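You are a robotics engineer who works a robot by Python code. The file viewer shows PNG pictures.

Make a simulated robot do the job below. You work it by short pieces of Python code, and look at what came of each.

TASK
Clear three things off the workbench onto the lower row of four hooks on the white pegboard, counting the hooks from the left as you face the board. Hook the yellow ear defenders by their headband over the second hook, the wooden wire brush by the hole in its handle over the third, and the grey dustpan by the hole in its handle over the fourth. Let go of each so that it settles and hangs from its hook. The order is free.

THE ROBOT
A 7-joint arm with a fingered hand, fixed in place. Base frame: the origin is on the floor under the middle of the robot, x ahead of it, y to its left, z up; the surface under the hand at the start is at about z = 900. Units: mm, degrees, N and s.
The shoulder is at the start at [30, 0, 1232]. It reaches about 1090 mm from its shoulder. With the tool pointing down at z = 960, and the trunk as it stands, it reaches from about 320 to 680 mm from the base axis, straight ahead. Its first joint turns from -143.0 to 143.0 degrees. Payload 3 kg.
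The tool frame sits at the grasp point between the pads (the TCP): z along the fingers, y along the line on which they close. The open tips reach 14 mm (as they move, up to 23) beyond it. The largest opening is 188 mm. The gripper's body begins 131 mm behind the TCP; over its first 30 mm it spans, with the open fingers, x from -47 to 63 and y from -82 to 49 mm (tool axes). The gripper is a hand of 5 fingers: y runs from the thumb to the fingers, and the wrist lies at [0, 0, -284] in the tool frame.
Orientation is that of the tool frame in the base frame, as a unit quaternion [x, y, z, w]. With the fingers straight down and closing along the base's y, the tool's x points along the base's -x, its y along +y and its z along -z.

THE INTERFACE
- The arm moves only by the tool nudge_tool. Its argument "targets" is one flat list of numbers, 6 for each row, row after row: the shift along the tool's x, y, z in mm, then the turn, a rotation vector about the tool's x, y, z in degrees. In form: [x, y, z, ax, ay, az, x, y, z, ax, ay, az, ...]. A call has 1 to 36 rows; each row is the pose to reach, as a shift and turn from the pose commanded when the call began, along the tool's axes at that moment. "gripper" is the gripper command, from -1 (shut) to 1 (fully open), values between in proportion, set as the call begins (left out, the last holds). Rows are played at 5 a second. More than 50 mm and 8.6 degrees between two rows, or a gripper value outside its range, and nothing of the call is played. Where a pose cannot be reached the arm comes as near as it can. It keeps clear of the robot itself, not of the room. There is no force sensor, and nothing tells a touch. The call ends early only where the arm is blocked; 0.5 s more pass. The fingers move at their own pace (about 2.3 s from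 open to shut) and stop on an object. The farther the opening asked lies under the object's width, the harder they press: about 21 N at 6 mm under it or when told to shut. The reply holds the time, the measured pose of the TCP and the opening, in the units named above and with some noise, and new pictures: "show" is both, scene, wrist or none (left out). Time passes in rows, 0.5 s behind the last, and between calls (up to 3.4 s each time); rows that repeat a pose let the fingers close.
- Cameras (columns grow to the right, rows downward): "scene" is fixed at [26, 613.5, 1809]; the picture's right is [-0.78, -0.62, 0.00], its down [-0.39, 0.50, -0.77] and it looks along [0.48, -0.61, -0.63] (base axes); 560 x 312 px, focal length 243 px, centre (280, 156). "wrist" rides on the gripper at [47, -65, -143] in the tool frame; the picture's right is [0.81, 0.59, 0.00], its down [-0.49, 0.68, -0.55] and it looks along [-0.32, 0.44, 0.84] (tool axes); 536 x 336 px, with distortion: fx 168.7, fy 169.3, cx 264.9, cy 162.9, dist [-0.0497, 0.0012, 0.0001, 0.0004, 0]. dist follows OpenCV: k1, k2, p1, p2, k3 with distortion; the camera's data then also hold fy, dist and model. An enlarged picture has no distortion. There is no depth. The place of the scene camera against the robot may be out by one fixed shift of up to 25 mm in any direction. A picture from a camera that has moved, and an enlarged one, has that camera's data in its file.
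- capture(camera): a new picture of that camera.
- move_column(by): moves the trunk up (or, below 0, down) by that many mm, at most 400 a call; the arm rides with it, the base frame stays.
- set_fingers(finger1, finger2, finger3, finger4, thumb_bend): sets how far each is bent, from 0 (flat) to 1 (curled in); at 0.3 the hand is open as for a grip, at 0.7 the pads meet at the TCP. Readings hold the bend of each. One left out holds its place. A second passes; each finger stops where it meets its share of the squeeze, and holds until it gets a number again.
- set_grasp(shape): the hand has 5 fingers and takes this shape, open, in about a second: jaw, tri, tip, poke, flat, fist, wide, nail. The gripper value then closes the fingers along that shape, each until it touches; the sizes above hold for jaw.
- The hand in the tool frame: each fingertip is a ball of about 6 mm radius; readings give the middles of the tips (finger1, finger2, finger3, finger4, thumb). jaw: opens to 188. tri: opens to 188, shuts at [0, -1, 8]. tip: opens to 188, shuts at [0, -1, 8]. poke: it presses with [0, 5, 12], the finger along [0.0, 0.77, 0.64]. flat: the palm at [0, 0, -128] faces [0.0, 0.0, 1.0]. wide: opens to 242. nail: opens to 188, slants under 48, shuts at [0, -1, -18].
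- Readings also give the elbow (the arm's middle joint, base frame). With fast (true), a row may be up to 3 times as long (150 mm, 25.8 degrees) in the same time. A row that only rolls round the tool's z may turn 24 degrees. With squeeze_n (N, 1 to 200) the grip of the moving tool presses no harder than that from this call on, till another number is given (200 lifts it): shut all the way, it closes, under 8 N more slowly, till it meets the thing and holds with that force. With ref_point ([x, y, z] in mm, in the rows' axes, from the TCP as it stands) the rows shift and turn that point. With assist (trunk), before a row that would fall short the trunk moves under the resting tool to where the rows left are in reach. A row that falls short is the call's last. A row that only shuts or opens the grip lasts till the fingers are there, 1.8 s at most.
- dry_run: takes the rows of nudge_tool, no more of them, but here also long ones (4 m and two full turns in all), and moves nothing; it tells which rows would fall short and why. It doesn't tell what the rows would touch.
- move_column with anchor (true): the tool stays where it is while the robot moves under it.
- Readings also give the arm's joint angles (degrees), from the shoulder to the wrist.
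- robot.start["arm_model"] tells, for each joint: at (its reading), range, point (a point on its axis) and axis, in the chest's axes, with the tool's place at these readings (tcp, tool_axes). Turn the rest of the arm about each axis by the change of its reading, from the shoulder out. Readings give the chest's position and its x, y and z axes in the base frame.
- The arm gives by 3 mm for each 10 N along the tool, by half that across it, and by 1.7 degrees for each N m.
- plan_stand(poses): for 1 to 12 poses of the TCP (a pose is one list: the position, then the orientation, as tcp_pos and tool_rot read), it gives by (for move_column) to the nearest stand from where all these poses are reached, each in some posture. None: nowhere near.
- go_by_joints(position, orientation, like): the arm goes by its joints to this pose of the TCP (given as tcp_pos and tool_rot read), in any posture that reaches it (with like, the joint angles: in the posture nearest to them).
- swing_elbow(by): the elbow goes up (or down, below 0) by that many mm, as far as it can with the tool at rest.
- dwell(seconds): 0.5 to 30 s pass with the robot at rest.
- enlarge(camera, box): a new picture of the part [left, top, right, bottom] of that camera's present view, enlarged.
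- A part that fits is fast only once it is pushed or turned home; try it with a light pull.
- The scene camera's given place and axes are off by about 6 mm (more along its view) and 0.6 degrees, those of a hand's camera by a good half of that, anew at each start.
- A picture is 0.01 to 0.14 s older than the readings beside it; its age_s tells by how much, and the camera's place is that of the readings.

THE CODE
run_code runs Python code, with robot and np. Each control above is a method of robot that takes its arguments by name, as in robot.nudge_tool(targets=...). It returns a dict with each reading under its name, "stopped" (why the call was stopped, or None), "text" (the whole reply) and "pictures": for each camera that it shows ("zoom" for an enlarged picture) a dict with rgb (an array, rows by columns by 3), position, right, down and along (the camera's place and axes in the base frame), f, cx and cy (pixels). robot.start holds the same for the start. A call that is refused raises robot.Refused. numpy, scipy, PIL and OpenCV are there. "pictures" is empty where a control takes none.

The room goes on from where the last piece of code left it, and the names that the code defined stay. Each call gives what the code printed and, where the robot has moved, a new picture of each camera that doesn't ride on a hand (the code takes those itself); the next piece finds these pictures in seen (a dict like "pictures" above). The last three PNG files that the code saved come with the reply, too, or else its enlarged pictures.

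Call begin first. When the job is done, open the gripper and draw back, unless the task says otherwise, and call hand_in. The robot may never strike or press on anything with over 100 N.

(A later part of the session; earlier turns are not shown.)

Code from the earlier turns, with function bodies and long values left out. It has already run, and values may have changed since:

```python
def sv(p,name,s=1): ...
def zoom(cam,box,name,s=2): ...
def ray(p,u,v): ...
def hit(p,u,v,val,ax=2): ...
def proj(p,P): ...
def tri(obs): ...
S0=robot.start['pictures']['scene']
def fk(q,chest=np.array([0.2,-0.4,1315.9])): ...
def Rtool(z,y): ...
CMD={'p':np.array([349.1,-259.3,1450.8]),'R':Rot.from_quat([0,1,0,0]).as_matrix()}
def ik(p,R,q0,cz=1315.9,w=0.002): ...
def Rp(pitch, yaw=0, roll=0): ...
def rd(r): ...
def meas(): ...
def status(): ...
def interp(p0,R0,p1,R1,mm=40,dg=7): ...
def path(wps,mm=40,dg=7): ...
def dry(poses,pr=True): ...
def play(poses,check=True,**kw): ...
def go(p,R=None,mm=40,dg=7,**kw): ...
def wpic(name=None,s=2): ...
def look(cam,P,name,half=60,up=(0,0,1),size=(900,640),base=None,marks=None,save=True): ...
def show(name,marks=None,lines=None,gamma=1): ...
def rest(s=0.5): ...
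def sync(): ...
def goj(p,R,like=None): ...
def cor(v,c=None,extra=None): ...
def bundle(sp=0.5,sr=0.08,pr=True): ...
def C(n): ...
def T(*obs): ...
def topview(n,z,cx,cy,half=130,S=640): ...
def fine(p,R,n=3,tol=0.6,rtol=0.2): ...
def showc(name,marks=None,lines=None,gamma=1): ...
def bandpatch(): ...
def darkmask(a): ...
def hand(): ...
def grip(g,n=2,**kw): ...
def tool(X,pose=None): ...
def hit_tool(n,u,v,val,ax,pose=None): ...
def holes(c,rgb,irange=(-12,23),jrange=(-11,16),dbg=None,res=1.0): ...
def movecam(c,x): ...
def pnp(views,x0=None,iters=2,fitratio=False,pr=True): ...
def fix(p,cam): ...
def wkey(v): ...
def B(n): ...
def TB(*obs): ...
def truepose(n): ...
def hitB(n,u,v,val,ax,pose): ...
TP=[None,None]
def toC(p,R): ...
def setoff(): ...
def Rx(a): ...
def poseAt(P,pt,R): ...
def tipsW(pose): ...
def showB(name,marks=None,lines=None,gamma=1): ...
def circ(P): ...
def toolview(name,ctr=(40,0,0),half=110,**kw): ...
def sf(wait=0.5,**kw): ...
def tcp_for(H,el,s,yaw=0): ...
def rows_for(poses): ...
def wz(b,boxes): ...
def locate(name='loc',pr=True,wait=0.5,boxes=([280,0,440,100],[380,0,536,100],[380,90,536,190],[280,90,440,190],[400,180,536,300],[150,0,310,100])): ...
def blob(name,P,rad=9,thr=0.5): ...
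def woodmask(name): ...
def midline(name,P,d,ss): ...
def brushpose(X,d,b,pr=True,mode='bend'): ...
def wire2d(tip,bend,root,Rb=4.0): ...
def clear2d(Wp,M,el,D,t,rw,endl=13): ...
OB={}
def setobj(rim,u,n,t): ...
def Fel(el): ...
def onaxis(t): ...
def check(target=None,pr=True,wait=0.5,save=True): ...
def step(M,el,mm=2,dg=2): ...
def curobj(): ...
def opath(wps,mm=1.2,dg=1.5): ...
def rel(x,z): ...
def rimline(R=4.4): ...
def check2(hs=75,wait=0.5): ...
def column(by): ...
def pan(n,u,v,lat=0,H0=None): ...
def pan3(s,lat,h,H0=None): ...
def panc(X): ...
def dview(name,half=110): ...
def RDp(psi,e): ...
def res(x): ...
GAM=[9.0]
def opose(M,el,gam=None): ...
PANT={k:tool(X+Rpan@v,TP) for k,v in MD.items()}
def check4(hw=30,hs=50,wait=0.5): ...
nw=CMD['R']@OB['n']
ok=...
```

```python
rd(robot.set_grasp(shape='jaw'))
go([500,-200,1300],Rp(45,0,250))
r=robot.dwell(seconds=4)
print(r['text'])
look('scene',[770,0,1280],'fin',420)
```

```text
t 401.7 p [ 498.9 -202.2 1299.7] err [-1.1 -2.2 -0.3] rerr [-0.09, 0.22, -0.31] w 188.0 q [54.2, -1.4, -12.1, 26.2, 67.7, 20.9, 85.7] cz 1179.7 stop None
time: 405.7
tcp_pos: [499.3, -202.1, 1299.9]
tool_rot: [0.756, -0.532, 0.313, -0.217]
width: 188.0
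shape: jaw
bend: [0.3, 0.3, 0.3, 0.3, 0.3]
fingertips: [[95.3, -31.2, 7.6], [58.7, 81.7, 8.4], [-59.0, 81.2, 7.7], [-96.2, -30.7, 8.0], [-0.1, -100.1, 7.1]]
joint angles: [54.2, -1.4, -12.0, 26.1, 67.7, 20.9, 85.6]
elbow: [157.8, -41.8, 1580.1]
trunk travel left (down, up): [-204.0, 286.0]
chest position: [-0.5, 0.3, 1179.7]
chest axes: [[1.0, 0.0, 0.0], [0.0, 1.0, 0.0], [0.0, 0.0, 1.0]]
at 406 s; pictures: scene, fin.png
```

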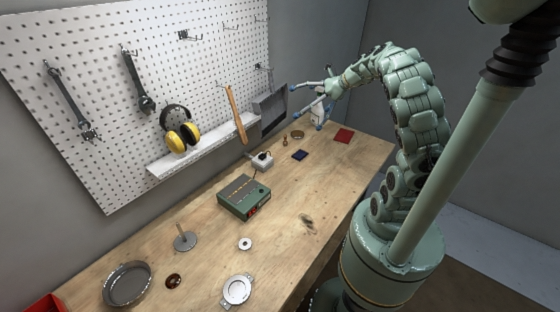

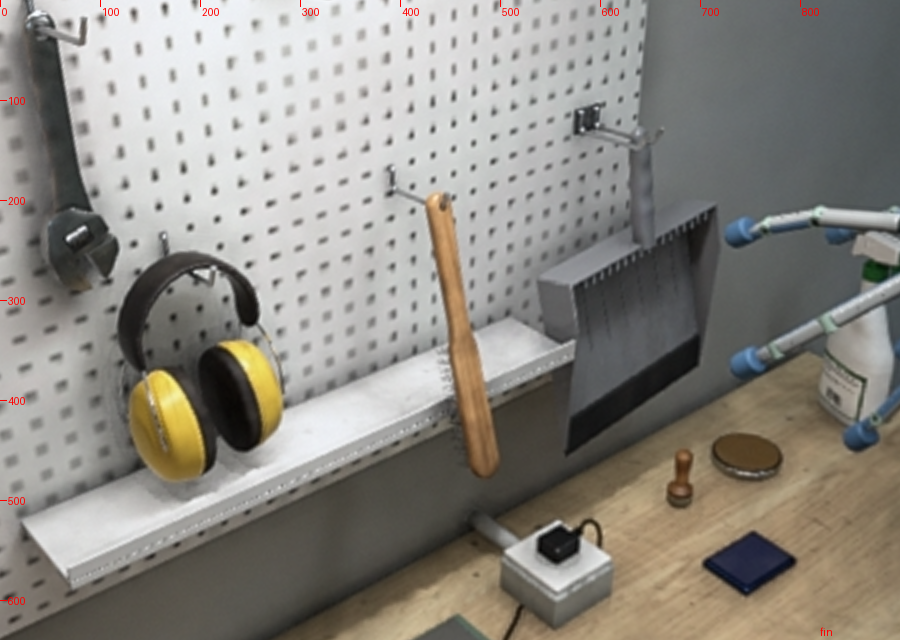

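```python
from PIL import Image
s=robot.capture(camera='scene')['pictures']['scene']['rgb']
s0=S0['rgb'] if isinstance(S0,dict) else S0
im=np.vstack([np.asarray(s0),np.asarray(s)])
Image.fromarray(im.astype('uint8')).resize((1120,1248),Image.LANCZOS).save('cmp.png')
wpic('wfin')
```

```text
Traceback (most recent call last):
  File "code112", line 6, in <module>
    wpic('wfin')
    ~~~~^^^^^^^^
  File "code7", line 45, in wpic
    if name:sv(p,name,s)
            ~~^^^^^^^^^^
  File "code1", line 10, in sv
    im.save(name)
    ~~~~~~~^^^^^^
ValueError: unknown file extension:
at 406 s; pictures: cmp.png
```

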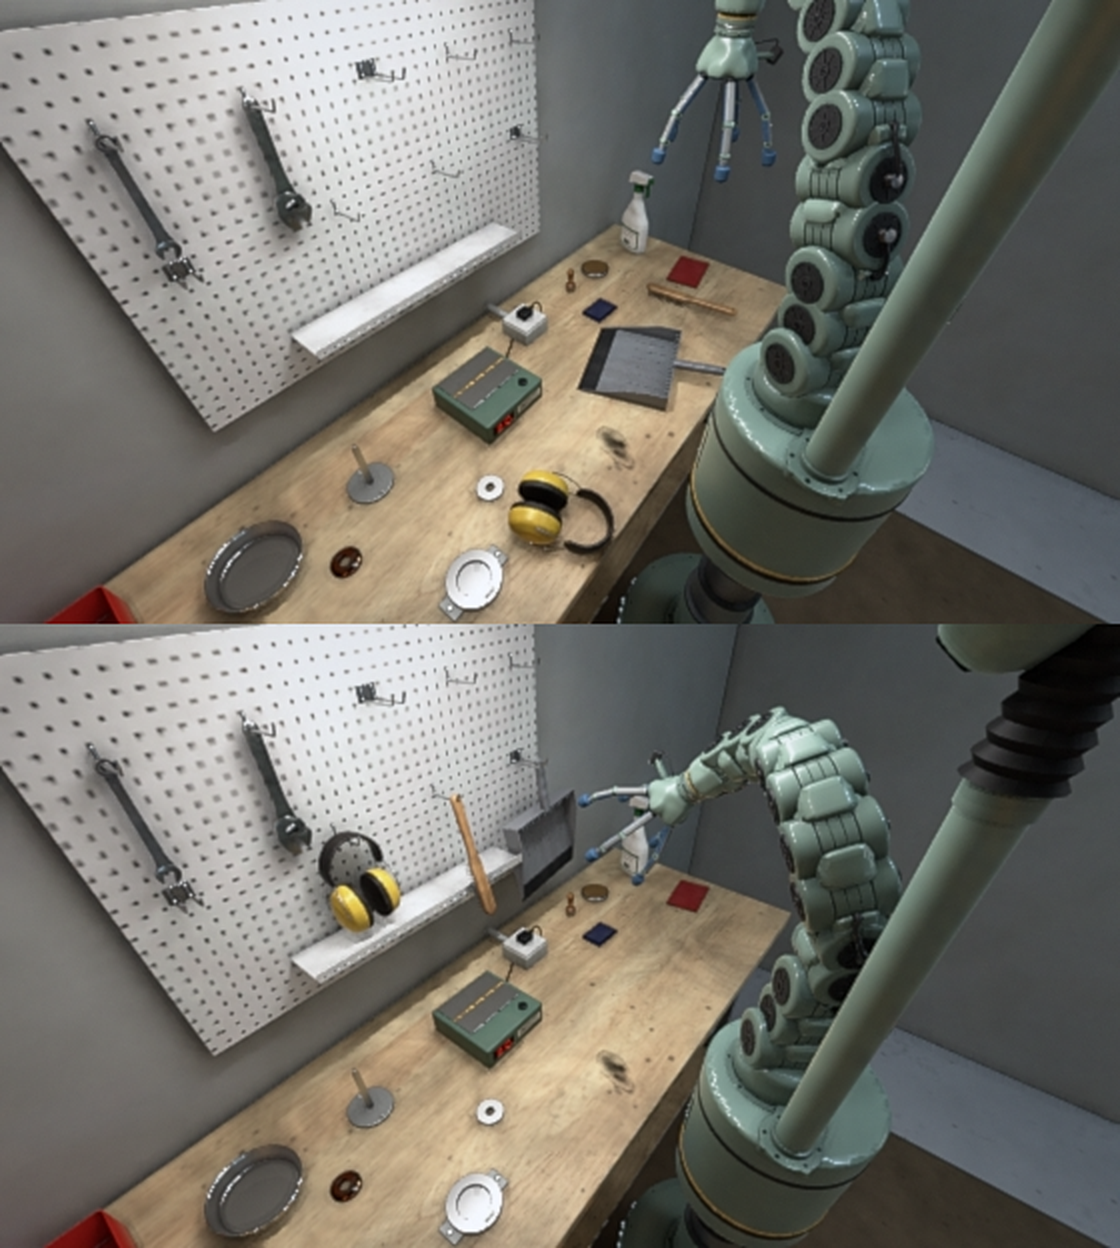

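Request:
hand_in()

```text
Handed in.
```

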